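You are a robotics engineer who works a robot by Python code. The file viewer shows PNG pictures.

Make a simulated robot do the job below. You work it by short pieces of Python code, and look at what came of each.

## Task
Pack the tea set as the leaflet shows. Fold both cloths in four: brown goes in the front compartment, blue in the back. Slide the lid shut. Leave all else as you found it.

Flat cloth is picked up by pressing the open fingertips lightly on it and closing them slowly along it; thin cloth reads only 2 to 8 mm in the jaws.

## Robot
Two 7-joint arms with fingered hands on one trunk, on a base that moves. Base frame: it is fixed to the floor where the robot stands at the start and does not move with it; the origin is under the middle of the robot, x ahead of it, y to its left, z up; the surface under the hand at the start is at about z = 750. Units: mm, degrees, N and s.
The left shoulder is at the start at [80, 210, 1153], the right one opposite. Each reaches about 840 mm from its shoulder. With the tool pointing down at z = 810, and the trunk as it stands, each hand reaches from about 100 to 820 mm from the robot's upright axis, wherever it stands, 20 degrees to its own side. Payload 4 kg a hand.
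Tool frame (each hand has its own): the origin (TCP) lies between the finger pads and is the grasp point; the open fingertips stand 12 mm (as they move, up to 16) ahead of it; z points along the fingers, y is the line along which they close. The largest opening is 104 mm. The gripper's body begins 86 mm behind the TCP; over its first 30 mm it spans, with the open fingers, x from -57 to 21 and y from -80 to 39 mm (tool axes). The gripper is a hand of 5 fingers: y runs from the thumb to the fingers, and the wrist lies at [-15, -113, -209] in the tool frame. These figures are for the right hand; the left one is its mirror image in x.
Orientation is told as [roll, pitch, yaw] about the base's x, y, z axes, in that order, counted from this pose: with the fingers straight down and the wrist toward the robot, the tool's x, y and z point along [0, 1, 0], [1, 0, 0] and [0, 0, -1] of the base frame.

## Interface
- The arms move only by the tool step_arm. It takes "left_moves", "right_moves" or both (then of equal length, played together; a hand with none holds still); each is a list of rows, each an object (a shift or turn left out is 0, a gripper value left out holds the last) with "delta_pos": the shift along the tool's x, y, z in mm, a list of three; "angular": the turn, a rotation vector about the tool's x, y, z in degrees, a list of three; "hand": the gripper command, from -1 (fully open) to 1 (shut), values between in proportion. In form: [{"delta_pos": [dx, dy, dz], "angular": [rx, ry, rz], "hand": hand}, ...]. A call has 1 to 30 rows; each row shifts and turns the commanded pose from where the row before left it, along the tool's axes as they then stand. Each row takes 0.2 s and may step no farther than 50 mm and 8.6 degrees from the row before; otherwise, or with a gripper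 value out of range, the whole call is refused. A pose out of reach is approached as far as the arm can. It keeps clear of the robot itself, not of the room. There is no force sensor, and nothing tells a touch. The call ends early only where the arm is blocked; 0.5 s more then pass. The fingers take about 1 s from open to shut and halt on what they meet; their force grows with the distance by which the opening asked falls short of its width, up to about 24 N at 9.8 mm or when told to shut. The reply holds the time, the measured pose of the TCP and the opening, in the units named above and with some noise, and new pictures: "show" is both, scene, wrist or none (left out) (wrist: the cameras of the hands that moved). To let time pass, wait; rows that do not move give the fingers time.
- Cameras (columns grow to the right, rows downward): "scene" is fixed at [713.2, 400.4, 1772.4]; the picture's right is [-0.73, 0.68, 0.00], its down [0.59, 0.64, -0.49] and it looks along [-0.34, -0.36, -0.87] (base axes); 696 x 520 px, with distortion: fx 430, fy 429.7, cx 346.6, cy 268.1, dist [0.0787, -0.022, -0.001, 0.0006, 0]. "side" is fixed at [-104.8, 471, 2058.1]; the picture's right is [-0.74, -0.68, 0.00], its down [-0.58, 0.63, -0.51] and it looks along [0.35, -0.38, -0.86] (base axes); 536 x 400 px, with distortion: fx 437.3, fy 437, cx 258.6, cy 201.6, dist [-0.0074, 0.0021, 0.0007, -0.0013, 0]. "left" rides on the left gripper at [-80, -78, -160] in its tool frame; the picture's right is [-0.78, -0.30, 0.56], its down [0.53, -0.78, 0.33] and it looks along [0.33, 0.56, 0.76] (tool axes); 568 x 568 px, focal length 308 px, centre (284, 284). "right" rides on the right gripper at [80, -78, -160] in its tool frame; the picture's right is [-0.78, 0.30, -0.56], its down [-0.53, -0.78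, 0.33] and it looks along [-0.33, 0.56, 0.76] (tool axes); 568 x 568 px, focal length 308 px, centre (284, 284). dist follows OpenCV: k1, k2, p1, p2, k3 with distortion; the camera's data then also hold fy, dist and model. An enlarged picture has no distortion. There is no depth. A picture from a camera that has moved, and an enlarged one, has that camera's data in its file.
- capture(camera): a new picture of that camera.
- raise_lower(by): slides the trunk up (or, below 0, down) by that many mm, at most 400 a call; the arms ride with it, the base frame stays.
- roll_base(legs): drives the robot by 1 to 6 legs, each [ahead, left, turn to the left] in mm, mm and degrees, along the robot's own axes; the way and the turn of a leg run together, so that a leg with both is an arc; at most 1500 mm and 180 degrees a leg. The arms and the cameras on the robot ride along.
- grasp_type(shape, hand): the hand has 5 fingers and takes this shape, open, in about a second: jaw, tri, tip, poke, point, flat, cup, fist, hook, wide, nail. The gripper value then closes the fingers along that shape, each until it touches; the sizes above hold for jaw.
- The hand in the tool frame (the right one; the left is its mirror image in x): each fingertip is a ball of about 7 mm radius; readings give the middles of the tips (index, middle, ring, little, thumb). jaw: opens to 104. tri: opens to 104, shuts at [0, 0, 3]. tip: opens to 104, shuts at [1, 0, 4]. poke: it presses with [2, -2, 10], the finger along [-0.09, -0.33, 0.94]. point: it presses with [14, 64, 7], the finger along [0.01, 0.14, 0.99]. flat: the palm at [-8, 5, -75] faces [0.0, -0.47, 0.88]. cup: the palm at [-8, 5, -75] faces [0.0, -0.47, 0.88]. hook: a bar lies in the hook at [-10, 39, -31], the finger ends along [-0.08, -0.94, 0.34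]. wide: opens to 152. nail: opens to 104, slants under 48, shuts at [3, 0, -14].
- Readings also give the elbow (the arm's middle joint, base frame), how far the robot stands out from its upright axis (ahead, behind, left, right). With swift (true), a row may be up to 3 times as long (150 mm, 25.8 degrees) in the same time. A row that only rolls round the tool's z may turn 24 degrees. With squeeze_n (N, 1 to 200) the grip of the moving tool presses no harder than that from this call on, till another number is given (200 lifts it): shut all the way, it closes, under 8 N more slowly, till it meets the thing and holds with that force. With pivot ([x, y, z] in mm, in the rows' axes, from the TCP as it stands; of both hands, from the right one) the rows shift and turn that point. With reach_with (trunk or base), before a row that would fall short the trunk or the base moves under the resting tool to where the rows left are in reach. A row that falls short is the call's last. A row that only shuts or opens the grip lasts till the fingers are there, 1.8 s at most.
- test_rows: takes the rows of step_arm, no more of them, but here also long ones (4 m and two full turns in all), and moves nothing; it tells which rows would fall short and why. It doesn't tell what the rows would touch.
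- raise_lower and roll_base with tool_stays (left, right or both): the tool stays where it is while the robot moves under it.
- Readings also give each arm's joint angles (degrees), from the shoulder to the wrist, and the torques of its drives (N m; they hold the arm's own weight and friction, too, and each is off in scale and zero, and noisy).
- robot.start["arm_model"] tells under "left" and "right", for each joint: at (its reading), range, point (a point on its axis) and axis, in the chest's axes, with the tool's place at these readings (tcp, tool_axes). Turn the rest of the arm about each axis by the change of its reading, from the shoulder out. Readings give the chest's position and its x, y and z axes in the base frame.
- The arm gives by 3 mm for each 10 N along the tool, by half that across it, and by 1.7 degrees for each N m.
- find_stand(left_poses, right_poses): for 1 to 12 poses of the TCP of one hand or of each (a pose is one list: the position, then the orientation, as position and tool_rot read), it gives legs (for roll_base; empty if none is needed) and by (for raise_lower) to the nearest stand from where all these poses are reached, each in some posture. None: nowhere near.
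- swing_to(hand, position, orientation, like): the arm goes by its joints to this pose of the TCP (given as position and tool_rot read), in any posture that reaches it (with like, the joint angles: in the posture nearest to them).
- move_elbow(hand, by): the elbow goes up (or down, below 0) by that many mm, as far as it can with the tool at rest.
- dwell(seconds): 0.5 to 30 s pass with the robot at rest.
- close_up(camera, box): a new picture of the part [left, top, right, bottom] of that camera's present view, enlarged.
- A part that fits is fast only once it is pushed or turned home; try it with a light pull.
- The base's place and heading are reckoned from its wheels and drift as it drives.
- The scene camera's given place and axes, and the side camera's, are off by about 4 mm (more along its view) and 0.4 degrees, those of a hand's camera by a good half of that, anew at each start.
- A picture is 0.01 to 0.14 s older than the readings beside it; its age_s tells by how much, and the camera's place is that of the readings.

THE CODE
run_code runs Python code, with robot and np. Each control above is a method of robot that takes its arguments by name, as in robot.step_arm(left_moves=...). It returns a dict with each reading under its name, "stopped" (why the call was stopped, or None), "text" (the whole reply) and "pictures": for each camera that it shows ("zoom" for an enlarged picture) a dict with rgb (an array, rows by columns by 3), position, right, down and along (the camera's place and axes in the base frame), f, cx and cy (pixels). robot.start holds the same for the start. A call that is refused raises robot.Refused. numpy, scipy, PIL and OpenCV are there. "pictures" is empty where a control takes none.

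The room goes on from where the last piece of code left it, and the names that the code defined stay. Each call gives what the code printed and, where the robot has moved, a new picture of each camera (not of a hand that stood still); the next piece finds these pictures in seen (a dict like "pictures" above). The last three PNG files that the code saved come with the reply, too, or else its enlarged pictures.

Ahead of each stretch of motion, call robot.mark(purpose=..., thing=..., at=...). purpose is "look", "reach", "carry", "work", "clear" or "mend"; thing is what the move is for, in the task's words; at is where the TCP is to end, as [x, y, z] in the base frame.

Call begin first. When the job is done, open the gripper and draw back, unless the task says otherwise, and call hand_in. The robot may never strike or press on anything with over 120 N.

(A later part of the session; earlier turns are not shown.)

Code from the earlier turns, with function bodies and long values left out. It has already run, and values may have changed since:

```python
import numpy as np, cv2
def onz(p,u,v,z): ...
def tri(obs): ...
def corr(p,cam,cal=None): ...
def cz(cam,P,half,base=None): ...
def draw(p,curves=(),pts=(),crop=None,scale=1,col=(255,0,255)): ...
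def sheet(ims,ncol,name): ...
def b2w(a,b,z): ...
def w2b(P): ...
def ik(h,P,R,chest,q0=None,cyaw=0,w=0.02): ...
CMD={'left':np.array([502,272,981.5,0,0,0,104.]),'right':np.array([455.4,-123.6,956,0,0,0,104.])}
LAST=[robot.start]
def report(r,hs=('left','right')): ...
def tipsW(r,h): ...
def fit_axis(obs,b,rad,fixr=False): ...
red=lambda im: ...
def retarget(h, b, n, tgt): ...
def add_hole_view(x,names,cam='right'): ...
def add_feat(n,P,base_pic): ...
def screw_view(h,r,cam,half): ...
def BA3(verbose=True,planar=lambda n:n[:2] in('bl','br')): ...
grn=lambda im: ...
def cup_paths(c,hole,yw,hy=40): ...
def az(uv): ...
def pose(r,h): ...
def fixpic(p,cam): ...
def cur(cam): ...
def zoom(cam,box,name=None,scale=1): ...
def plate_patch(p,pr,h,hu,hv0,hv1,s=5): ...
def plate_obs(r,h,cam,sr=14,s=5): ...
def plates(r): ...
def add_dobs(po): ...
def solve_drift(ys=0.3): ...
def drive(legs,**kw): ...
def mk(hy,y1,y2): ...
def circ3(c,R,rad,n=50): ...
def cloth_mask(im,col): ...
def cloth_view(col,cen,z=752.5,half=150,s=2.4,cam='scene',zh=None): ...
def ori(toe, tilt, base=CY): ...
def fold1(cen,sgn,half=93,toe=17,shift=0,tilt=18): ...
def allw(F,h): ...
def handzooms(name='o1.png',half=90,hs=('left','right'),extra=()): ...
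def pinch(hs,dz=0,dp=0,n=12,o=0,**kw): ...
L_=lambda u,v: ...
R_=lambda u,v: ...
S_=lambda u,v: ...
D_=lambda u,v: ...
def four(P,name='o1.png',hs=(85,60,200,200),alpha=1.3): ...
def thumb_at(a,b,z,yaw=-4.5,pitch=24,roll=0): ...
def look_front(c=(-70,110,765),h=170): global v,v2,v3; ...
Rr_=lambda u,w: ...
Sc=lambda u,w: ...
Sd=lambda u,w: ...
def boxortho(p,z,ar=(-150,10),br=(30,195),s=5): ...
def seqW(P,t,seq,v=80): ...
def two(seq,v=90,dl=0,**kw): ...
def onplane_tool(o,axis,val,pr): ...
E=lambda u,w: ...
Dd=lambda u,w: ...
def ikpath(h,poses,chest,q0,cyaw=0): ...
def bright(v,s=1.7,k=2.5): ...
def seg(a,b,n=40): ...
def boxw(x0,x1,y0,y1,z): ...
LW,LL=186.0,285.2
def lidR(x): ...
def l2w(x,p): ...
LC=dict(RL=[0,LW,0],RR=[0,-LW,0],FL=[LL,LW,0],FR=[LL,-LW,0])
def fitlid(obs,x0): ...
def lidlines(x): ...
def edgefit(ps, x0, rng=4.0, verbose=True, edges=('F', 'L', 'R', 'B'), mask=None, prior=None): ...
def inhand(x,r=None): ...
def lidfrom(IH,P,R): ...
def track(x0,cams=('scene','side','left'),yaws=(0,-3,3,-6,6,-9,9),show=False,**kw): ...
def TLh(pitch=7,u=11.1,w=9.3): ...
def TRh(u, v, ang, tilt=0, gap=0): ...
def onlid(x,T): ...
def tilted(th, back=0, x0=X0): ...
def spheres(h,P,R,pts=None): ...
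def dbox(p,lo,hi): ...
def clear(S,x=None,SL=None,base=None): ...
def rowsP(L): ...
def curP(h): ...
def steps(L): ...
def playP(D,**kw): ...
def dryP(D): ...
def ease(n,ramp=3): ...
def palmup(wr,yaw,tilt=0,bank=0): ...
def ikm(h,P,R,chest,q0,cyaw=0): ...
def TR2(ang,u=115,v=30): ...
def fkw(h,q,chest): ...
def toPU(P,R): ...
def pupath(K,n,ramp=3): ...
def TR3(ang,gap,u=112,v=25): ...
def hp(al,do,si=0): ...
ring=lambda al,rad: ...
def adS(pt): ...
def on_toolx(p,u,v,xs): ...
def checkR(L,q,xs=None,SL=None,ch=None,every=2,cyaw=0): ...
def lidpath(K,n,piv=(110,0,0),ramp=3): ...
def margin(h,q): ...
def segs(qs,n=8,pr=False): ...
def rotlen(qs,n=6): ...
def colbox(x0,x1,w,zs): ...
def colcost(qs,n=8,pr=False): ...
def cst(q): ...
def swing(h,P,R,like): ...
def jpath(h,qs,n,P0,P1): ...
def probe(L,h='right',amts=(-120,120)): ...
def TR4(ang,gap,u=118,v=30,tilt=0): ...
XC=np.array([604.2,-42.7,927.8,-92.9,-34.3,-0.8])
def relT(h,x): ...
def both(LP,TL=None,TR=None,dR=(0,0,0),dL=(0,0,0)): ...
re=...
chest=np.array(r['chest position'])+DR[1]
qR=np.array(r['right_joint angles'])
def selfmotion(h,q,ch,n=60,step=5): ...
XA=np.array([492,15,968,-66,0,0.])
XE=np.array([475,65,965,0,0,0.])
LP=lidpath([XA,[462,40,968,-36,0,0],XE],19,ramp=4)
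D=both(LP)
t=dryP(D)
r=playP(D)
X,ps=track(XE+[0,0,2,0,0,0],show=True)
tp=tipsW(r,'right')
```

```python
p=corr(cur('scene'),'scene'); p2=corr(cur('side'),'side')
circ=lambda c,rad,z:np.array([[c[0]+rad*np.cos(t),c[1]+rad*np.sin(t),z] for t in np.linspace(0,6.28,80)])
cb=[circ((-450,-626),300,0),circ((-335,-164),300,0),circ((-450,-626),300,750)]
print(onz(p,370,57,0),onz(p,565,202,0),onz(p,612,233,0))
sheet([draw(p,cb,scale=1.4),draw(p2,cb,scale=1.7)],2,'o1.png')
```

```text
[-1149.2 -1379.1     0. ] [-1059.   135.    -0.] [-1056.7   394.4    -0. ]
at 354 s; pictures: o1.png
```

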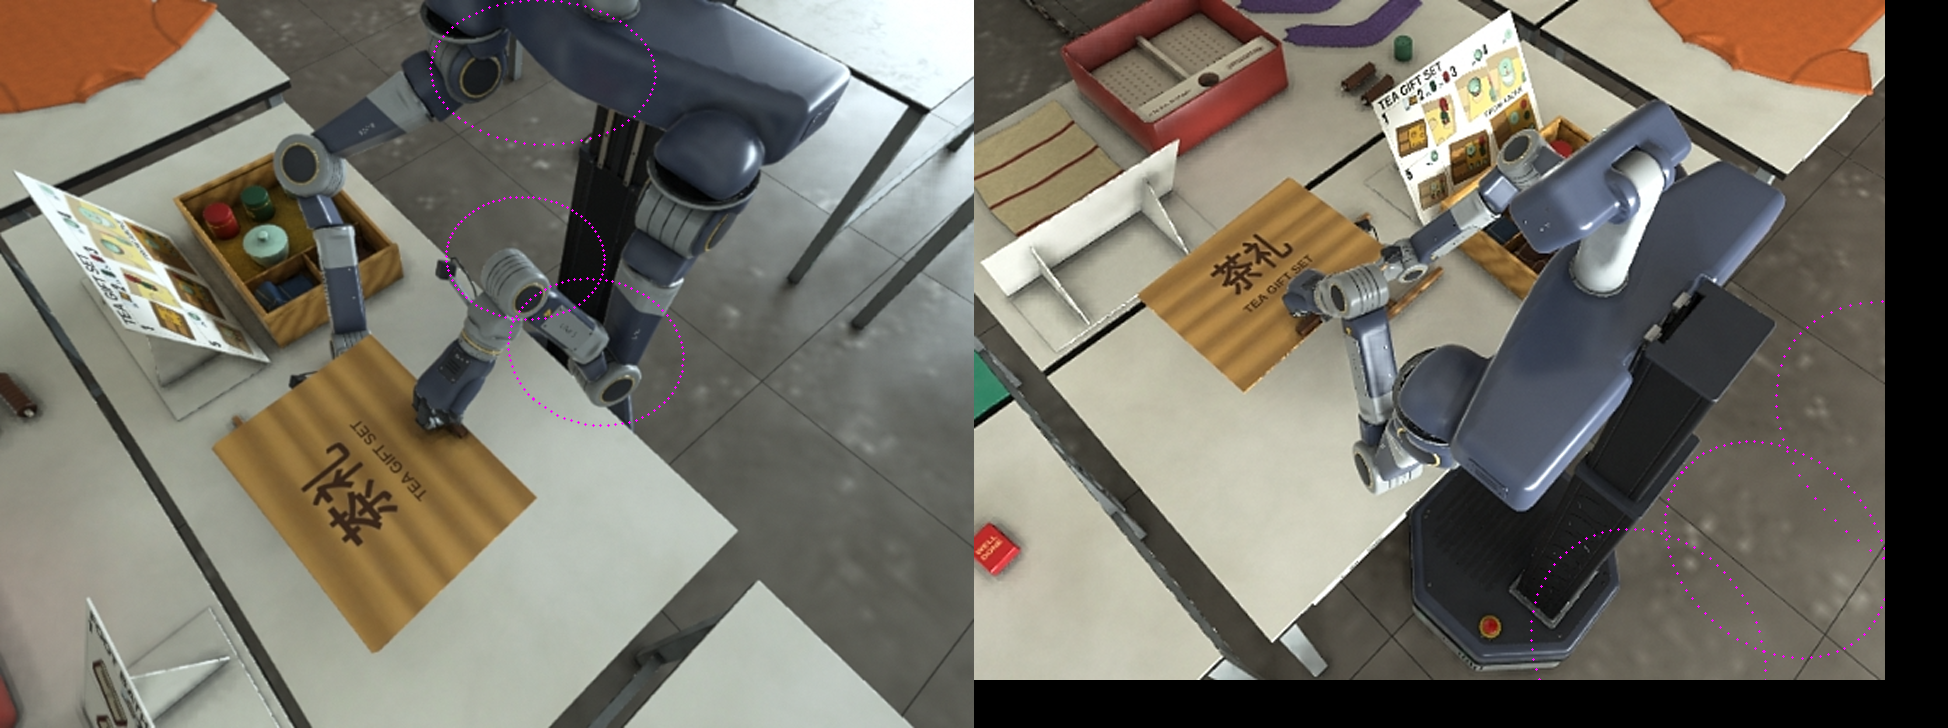

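```python
IH=inhand(X); lid_before=cur('left')
robot.mark(purpose='carry',thing='lid',at=[-20,-507,976])
r=drive([[-392,-112,0]]); print(r['left_fingertips'])
Xp=lidfrom(IH,*pose(r,'left')); print(Xp)
X,ps=track(Xp,show=True); print(inhand(X)[0]); tp=tipsW(r,'right'); print((tp-X[:3])@lidR(X))
```

```text
left P [ 94.8 -44.9 975.8] ypr [-0.1  3.   0.6] err [0.8 2.6 0.5] [ 0.  -0.2 -0.2] open 14.4 q [3.4, 22.7, -24.4, 124.8, -5.9, -108.1, 18.6] el [-165.9, 59.0, 925.0]
right P [ 183.   -93.4 1022.6] ypr [ 71.4 -27.5 179.7] err [-0.   0.5 -0.3] [-0.5 -0.  -0.2] open 0.0 q [18.8, 62.5, -122.6, 61.5, -119.2, -67.1, 13.1] el [-18.1, -476.1, 1079.3]
t 357.5 chest [-342.7, -162.7, 1208.9] base [-345.2, -162.5, -0.6] stopped None
[[-9.5, 14.0, 3.3], [8.7, 14.0, 3.3], [25.4, -5.0, -65.5], [37.5, -5.4, -69.7], [0.1, -10.4, 2.8]]
[ 85.1 -44.  967.9   0.5   0.7  -0.4]
0 {'F': (35, -0.2), 'L': (40, -0.9), 'R': (36, -0.3), 'B': (21, 1.3)}
1 {'F': (38, 1.1), 'L': (35, 0.3), 'R': (18, 0.3), 'B': (25, -2.5)}
2 {'F': (40, -0.3), 'L': (1, 0.8), 'B': (22, 1.6)}
lid [ 82.4 -40.8 968.2   0.3   0.8  -0.6] {'RL': [81.6, 145.2, 966.3], 'RR': [83.2, -226.8, 970.2], 'FL': [366.8, 146.5, 970.2], 'FR': [368.4, -225.5, 974.1]}
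[  4.  -12.8   7. ]
[[135.5  13.4 -14.4]
 [117.7  30.  -14.1]
 [ 93.3  29.3 -13.5]
 [ 65.2  12.4 -13.5]
 [147.8 -37.9 -15.6]]
at 358 s; pictures: scene, right, left, side, o1.png
```

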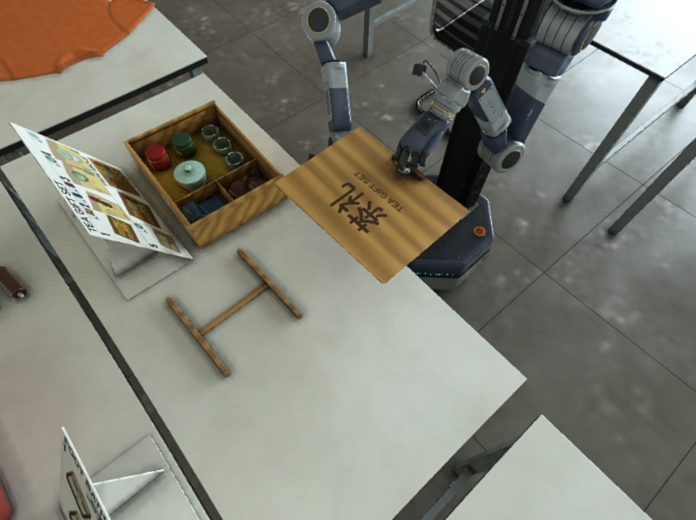

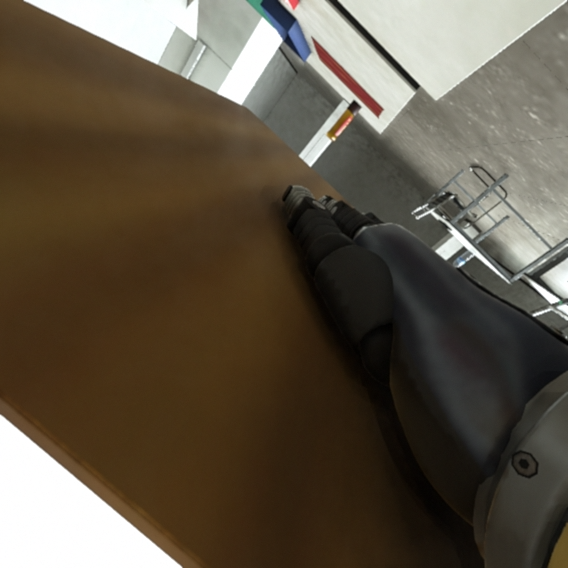

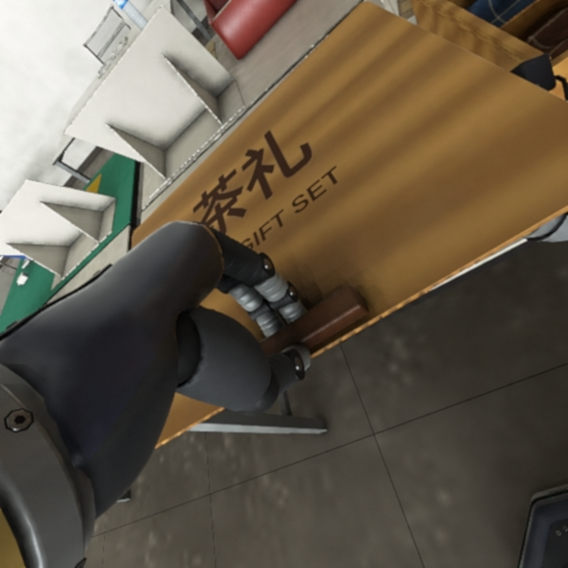

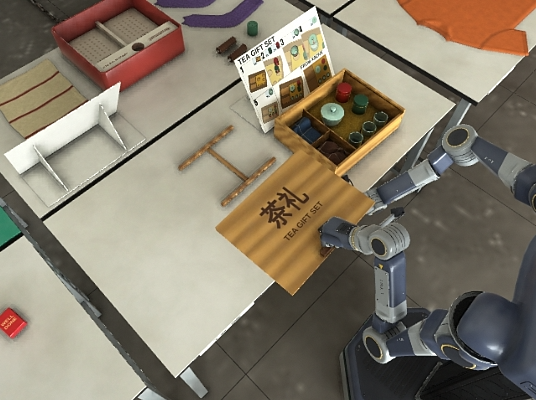

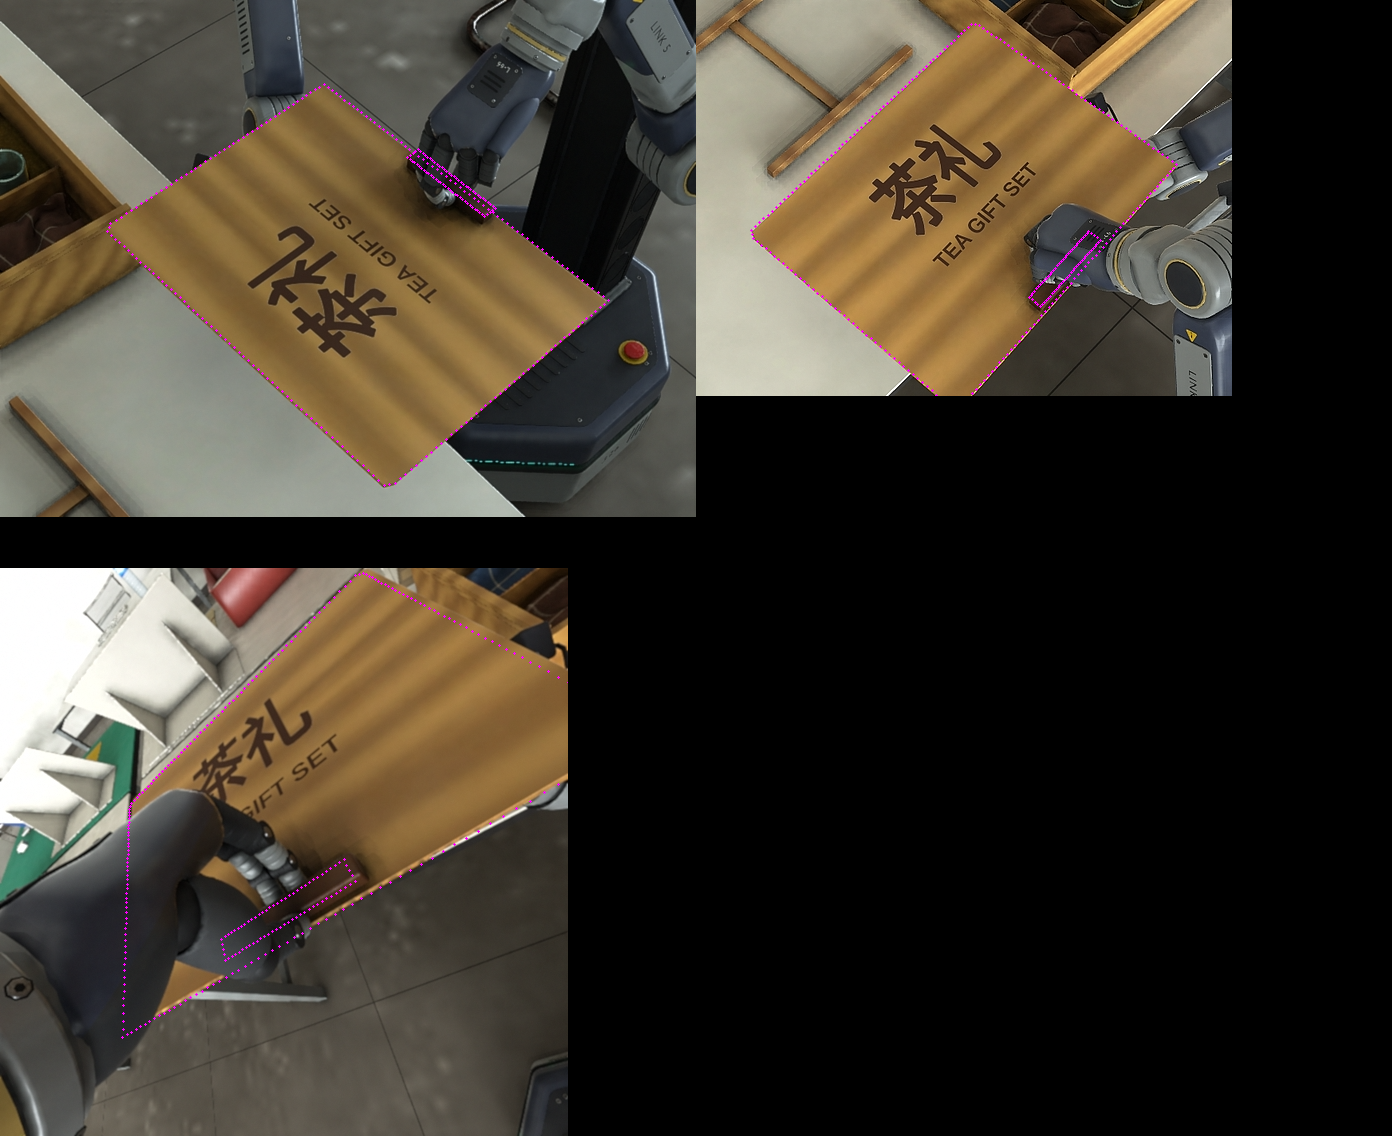

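```python
ims=[];GM={}
for c,h in (('side',22),('scene',28)):
    for nm,b in (('R',-185),('L',185)):
        p=cz(c,b2w(-143,b,843),h); GM[c+nm]=p; s=np.sign(b)
        cv=[seg(b2w(-147.7,s*182,z),b2w(-110,s*182,z),10) for z in (840.3,846,852.5)]+[seg(b2w(-147.7,s*187.7,840.3),b2w(-147.7,s*150,840.3),10),seg(b2w(-147.7,s*187.7,840.3),b2w(-147.7,s*187.7,846),3),seg(b2w(-147.7,s*191,820),b2w(-147.7,s*191,852.5),8)]
        ims.append(cv2.convertScaleAbs(draw(p,cv,scale=1.25 if c=='side' else 1),alpha=1.3))
sheet(ims,2,'o1.png')
```

```text
at 358 s; pictures: o1.png
```

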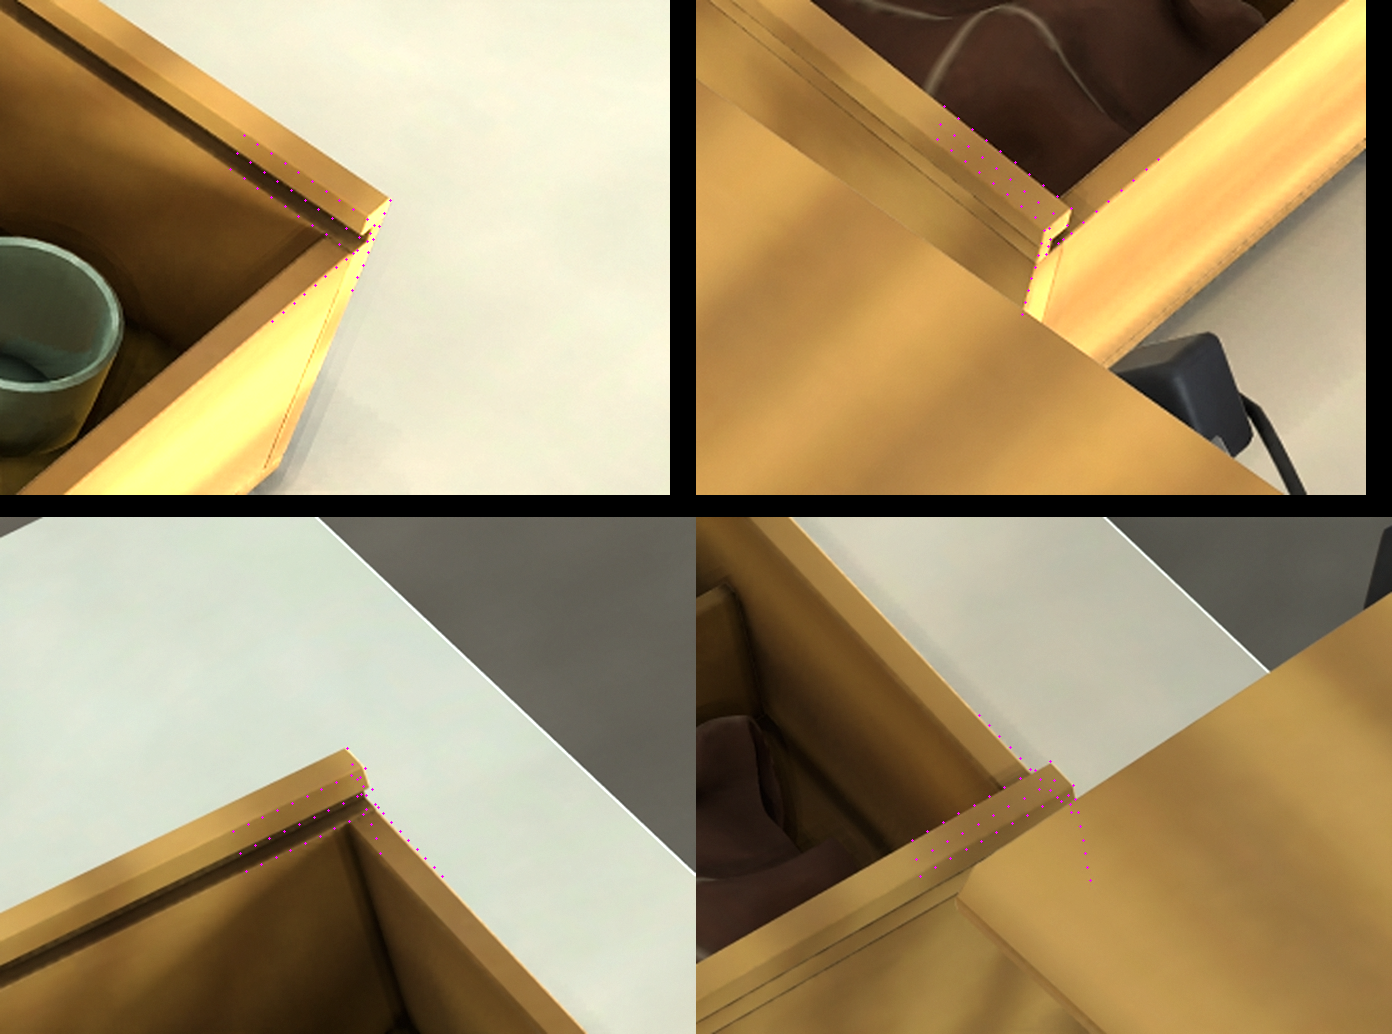

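```python
robot.mark(purpose='carry',thing='lid',at=[-20,-507,976])
r=drive([[-109,-467,0]]); print(r['left_fingertips'])
po=plates(r); add_dobs(po); solve_drift()
Xp=lidfrom(IH,*pose(r,'left')); print(Xp)
X,ps=track(Xp,show=True); print(inhand(X)[0]); tp=tipsW(r,'right'); print((tp-X[:3])@lidR(X))
```

```text
left P [ -15.8 -513.7  976.4] ypr [-0.8  3.   0.6] err [0.8 2.6 0.5] [ 0.  -0.2 -0.2] open 15.0 q [3.4, 22.8, -24.4, 124.8, -5.9, -108.2, 18.7] el [-274.8, -404.0, 925.6]
right P [  71.2 -563.  1022. ] ypr [ 70.8 -27.9 180. ] err [-0.   0.5 -0.3] [-0.8  0.4 -0.2] open 0.0 q [18.9, 62.6, -122.8, 61.7, -119.2, -66.8, 13.1] el [-137.7, -945.1, 1079.3]
t 361.0 chest [-456.5, -624.8, 1208.9] base [-461.0, -626.9, -1.3] stopped None
[[-7.4, 14.2, 2.3], [8.7, 14.0, 3.3], [25.4, -5.0, -65.5], [37.5, -5.4, -69.7], [1.1, -10.8, 1.5]]
left side plate off -1.4 -1.6 score 0.81
right scene plate off 5.0 -4.4 score 0.1
right side plate off -13.0 13.6 score 0.09
drift [4.64, -3.34, 0.29] res [0.0, 0.0, 0.2, -0.1, -0.0]
[ -26.7 -512.2  968.5   -0.2    0.7   -0.4]
0 {'F': (40, 0.3), 'L': (40, 0.0), 'R': (40, 0.3), 'B': (28, -0.0)}
1 {'F': (21, 0.3), 'L': (33, -1.8), 'R': (40, 1.4), 'B': (26, -0.0)}
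2 {'F': (3, -0.7), 'R': (30, -2.9), 'B': (24, 0.7)}
lid [ -27.3 -511.9  966.5   -0.6    0.1   -1.2] {'RL': [-25.3, -325.9, 962.5], 'RR': [-29.3, -697.8, 970.4], 'FL': [259.9, -329.0, 962.8], 'FR': [255.9, -700.9, 970.7]}
[  1.1 -10.8   9.4]
[[132.7  16.9  -9.8]
 [114.6  34.4 -11.6]
 [ 90.2  32.4 -11.1]
 [ 62.2  15.5 -11.4]
 [140.8 -32.9 -13.6]]
at 361 s; pictures: scene, right, left, side, o1.png
```

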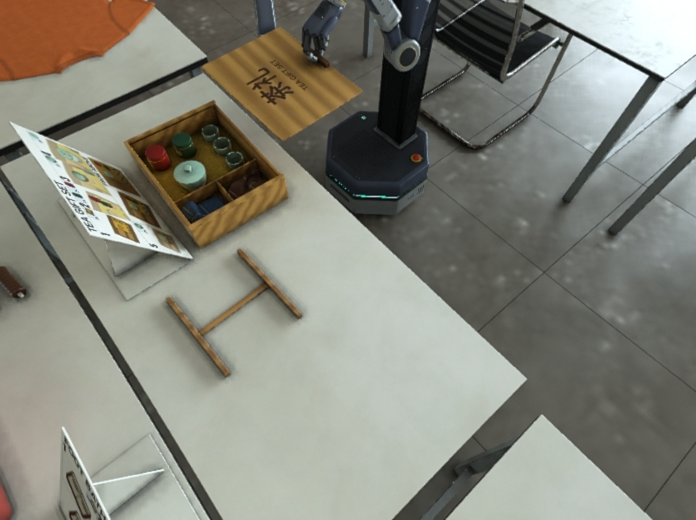

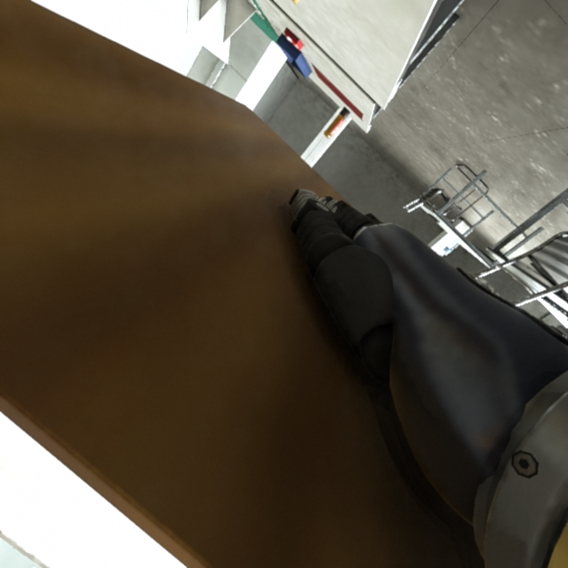

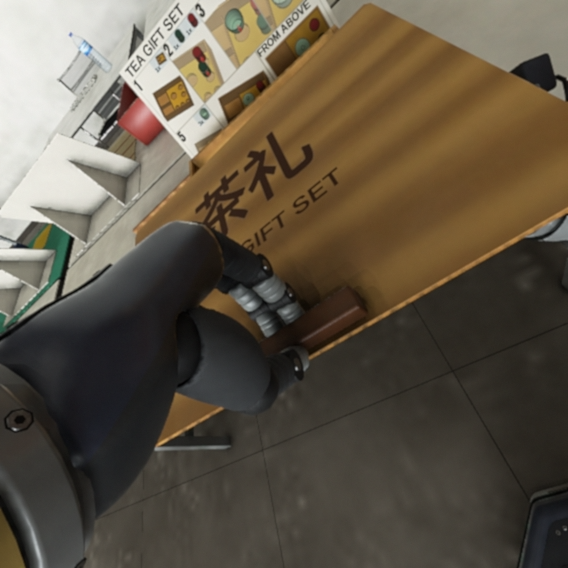

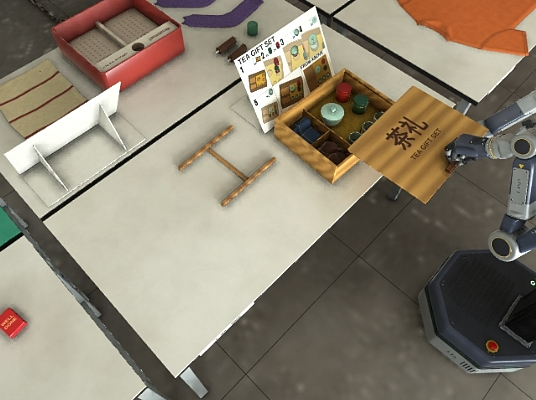

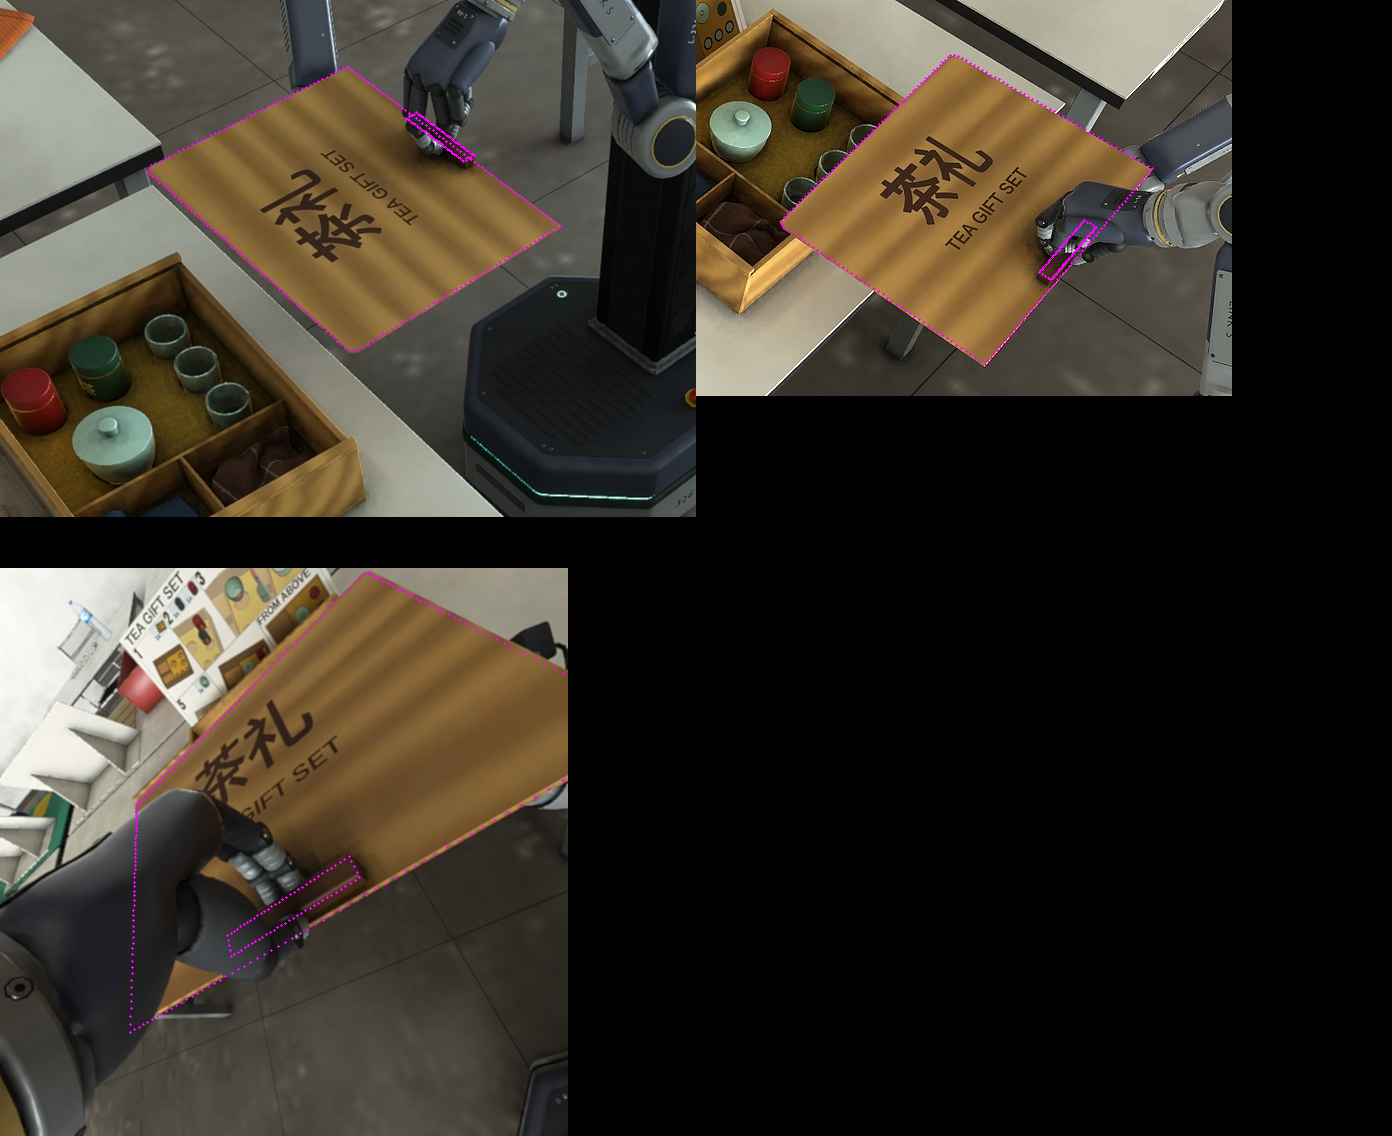

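```python
IH=inhand(X); r0=LAST[0]
robot.mark(purpose='carry',thing='lid',at=[-15,-513,874])
r=robot.raise_lower(by=-102); LAST[0]=r
for h in CMD: CMD[h][2]+=-102
report(r); print(r['left_fingertips'])
Xp=lidfrom(IH,*pose(r,'left')); print(Xp)
X,ps=track(Xp,show=False); print(inhand(X)[0]); tp=tipsW(r,'right'); print((tp-X[:3])@lidR(X))
def corners(name='o1.png',X=None,alpha=1.3):
    ims=[];G={}
    for c,h in (('side',30),('scene',38)):
        for nm,b in (('R',-178),('L',178)):
            p=cz(c,b2w(-146,b,846),h); G[c+nm]=p
            ims.append(cv2.convertScaleAbs(draw(p,lidlines(X) if X is not None else [],scale=1.3 if c=='side' else 1),alpha=alpha))
    sheet(ims,2,name); return G
G2=corners(X=X)
```

```text
left P [ -17.6 -513.3  874. ] ypr [-0.8  3.   0.6] err [0.3 2.5 0.1] [ 0.  -0.2 -0.2] open 14.4 q [3.2, 22.9, -24.3, 124.9, -5.9, -108.4, 18.7] el [-274.4, -404.1, 823.5]
right P [  70.1 -563.8  920.5] ypr [  70.9  -28.2 -179.9] err [ 0.2 -0.7  0.2] [-1.1  0.5 -0.2] open 0.0 q [19.1, 62.8, -122.9, 62.0, -119.1, -66.5, 13.1] el [-135.0, -948.0, 980.9]
t 362.8 chest [-456.7, -624.8, 1106.6] base [-461.1, -626.9, -1.2] stopped None
[[-8.0, 13.6, 3.7], [8.7, 14.0, 3.3], [25.4, -5.0, -65.5], [37.5, -5.4, -69.7], [1.1, -10.8, 1.5]]
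[ -27.8 -512.   864.1   -0.6    0.1   -1.2]
0 {'F': (38, -0.0), 'L': (40, -0.1), 'R': (40, 0.5), 'B': (31, -0.6)}
1 {'F': (1, 0.0), 'L': (39, -1.5), 'R': (40, 1.4), 'B': (25, 1.0)}
2 {'R': (29, -3.2), 'B': (25, 0.3)}
lid [ -28.6 -512.9  864.4   -0.5   -0.5   -1.6] {'RL': [-27.1, -327.0, 859.3], 'RR': [-30.2, -698.8, 869.5], 'FL': [258.1, -329.4, 857.1], 'FR': [255.0, -701.3, 867.3]}
[  0.1 -11.6   9. ]
[[134.2  15.4  -9.5]
 [115.8  33.9  -8.2]
 [ 92.6  31.2  -9.1]
 [ 63.6  15.  -10.4]
 [142.2 -33.6 -12.2]]
at 363 s; pictures: scene, right, left, side, o1.png
```

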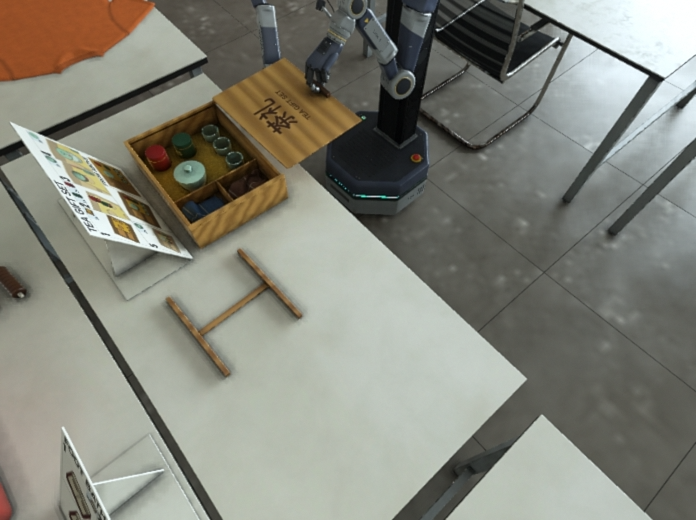

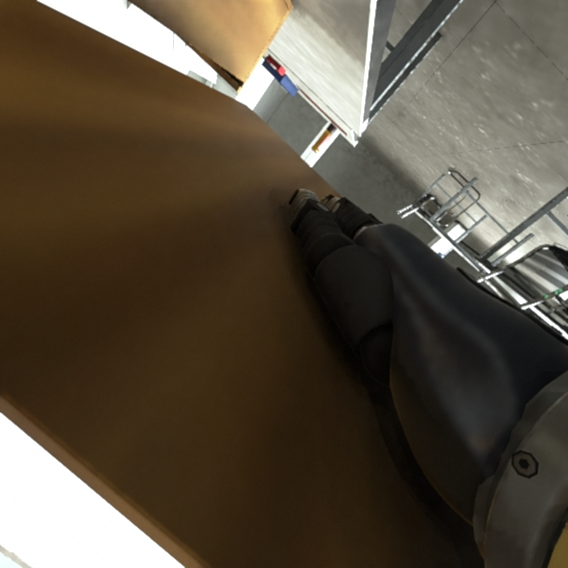

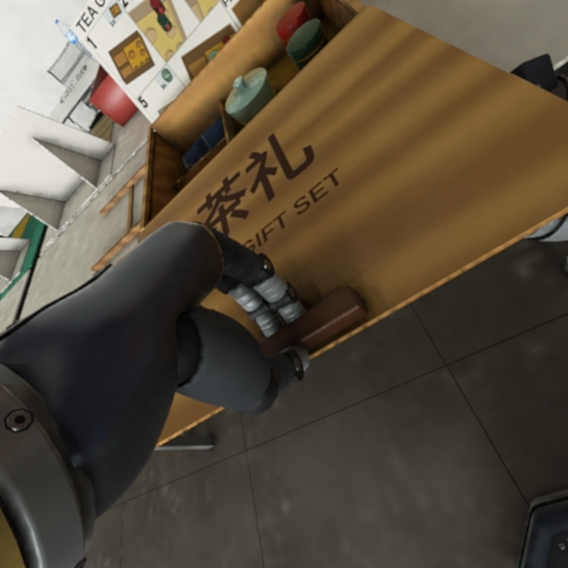

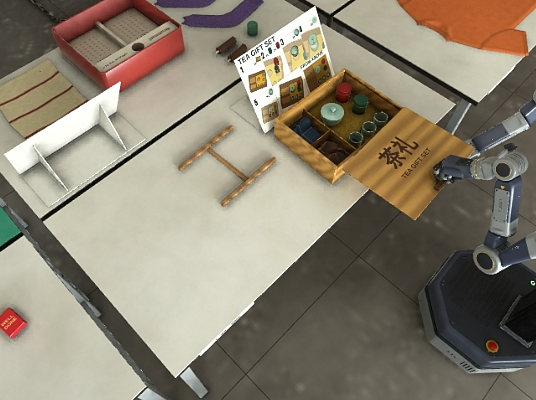

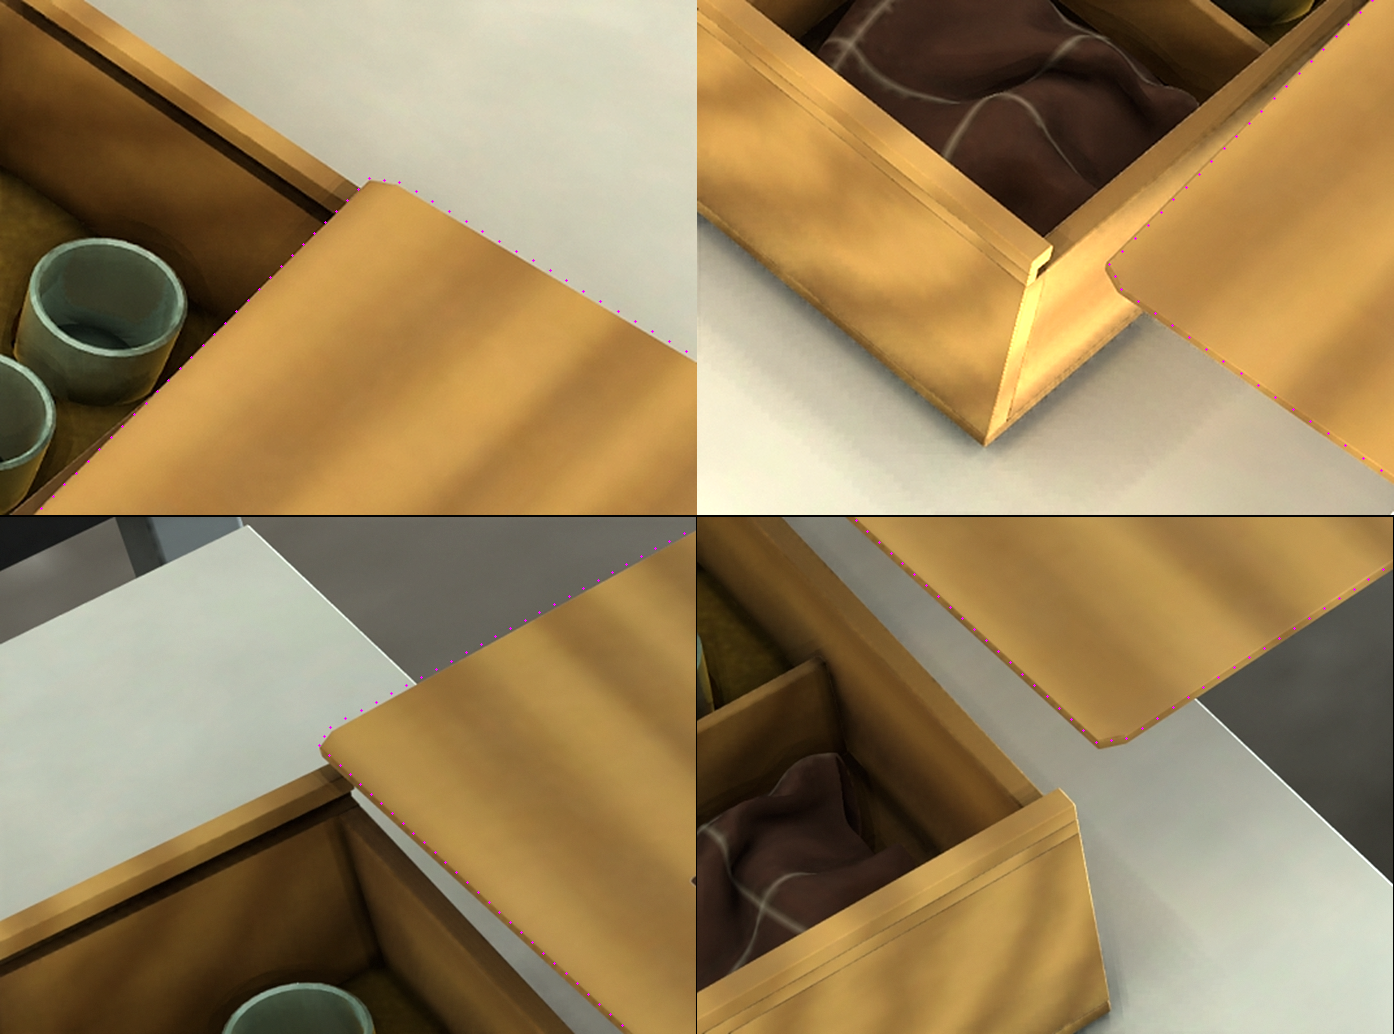

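```python
def T2(G,k,a,b,s=1.3):
    Q=tri([(G['side'+k],(a[0]+.5)/s-.5,(a[1]+.5)/s-.5),(G['scene'+k],b[0],b[1])]); e=Q[1] if isinstance(Q,tuple) else None; Q=Q[0] if isinstance(Q,tuple) else Q
    return np.array([*w2b(Q)[:2],Q[2]]).round(1),e
print('FR1',T2(G2,'R',(371,181),(319,229)),'FR2',T2(G2,'R',(398,185),(329,216)))
print('FL1',T2(G2,'L',(410,264),(402,223)),'FL2',T2(G2,'L',(424,289),(431,218)))
print('boxL outer',T2(G2,'L',(333,262),(379,290)),'inner',T2(G2,'L',(355,245),(363,273)))
print('boxR outer',T2(GM,'R',(388,199),(347,231),1.25),'inner',T2(GM,'R',(366,217),(362,248),1.25))
print('groove floor R inner edge',T2(GM,'R',(325,234),(351,307),1.25))
pr=cz('right',b2w(-150,185,848),48); pl=cz('left',b2w(-145,-180,855),48)
sheet([cv2.convertScaleAbs(draw(p,lidlines(X)),alpha=1.2) for p in (pr,pl)],2,'o1.png')
```

```text
FR1 (array([-140.8, -184.2,  865.6]), [np.float64(0.27470067823417604), np.float64(0.2747006782340194)]) FR2 (array([-147.3, -190.1,  864.2]), [np.float64(0.031246915269290836), np.float64(0.031246915269112878)])
FL1 (array([-165.7,  179.7,  859.2]), [np.float64(0.08871839798777333), np.float64(0.08871839798785013)]) FL2 (array([-174.1,  183.1,  858.6]), [np.float64(0.07013795654621213), np.float64(0.07013795654605658)])
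boxL outer (array([-147.5,  191.8,  852.5]), [np.float64(0.31639052904468135), np.float64(0.31639052904462217)]) inner (array([-147.7,  182.4,  852. ]), [np.float64(0.4940489606629749), np.float64(0.4940489606629761)])
boxR outer (array([-147.5, -190.4,  853.1]), [np.float64(0.024120735998313856), np.float64(0.0241207359982072)]) inner (array([-147.3, -182.1,  853.2]), [np.float64(0.30803482837353785), np.float64(0.3080348283733061)])
groove floor R inner edge (array([-139.4, -181.5,  840.2]), [np.float64(0.4002100350179184), np.float64(0.40021003501789554)])
at 363 s; pictures: o1.png
```

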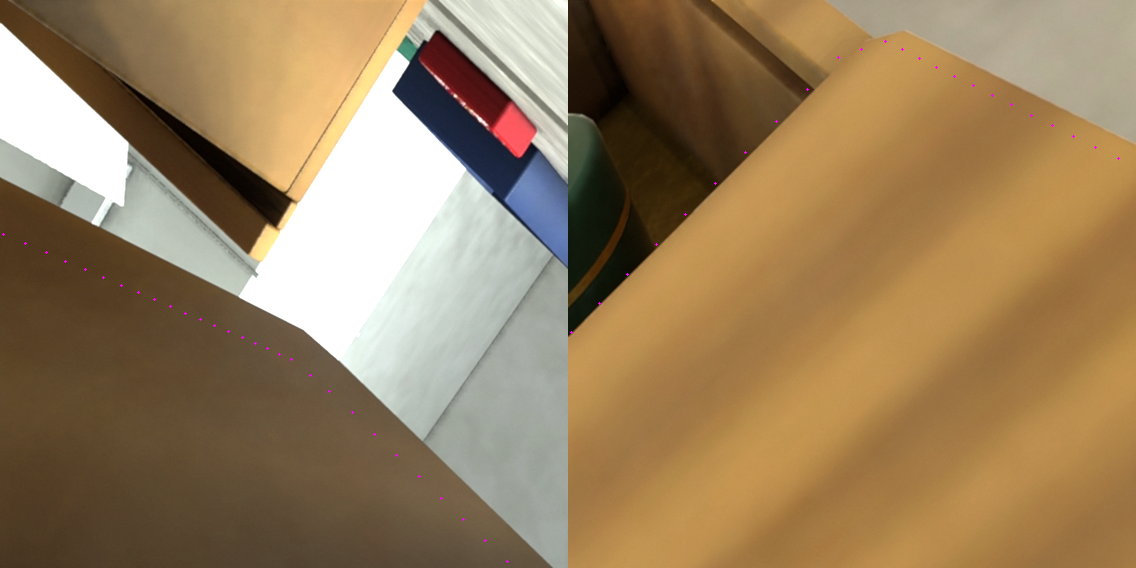

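```python
LW=187.0; LC=dict(RL=[0,LW,0],RR=[0,-LW,0],FL=[LL,LW,0],FR=[LL,-LW,0])
def lidat(pt,abz,yawrel,pitch,roll):
    x=np.array([0,0,0,-4.45+yawrel,pitch,roll],float); x[:3]=b2w(*abz)-lidR(x)@np.array(pt,float); return x
def inb(x,pt): Q=l2w(x,pt); return np.array([*w2b(Q)[:2],Q[2]]).round(1)
XN=lidat([LL,0,0],(-153.3,-2.3,862.2),3.92,-0.5,-0.93); print(XN,inb(XN,[LL,-182.3,0]),inb(XN,[LL,182.3,0]))
TL=relT('left',XN); TRc=relT('right',XN); print(TL[0])
X1=lidat(LC['FR'],(-129.5,-174,846.6),4.5,0,-0.15)
Xm=lidat(LC['FR'],(-133,-174.5,860),4.4,-0.1,-0.3)
print(X1,inb(X1,LC['FL']))
LP=lidpath([XN,Xm,X1],9,piv=(LL,-LW,0),ramp=2); D=both(LP); print([inb(x,LC['FR']) for x in LP]); t=dryP(D); print(t); assert 'every row' in t
robot.mark(purpose='work',thing='lid',at=[float(v) for v in D['left'][-1][0].round()])
r=playP(D); print(r['left_fingertips'])
G2=corners()
```

```text
[ -29.1 -512.4  864.7   -0.5   -0.5   -0.9] [-140.8 -184.1  865.2] [-165.8  179.5  859.2]
[11.1 -3.4  9.3]
[ -18.9 -501.3  846.1    0.     0.    -0.1] [-158.9  198.8  845.6]
[array([-140.5, -188.8,  865.2]), array([-139.7, -187. ,  865.2]), array([-137.9, -182.7,  864.6]), array([-136. , -178.4,  863.4]), array([-134.3, -175.5,  861.7]), array([-132.8, -174.5,  859.7]), array([-131.5, -174.3,  856.8]), array([-130.4, -174.1,  852.6]), array([-129.7, -174. ,  848.4]), array([-129.5, -174. ,  846.6])]
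9 rows: every row is in reach
left P [  -8.8 -503.6  856.4] ypr [-0.1  3.4  1.3] err [-1.1  1.2  1. ] [-0.1 -0.1 -0. ] open 13.7 q [5.2, 19.2, -24.0, 123.1, -6.9, -102.6, 16.8] el [-294.2, -402.6, 815.6]
right P [  80.3 -551.4  900.1] ypr [ 71.2 -27.4 179.7] err [ 0.2  0.3 -1.8] [-1.2  0.4 -0.3] open 0.0 q [13.3, 59.9, -121.7, 52.6, -119.5, -70.1, 15.9] el [-130.7, -920.8, 966.6]
t 365.6 chest [-456.5, -624.7, 1106.6] base [-461.1, -626.9, -1.2] stopped None
[[-8.0, 13.6, 3.7], [8.7, 14.0, 3.3], [25.4, -5.0, -65.5], [37.5, -5.4, -69.7], [1.1, -10.8, 1.5]]
at 366 s; pictures: scene, right, left, side, o1.png
```

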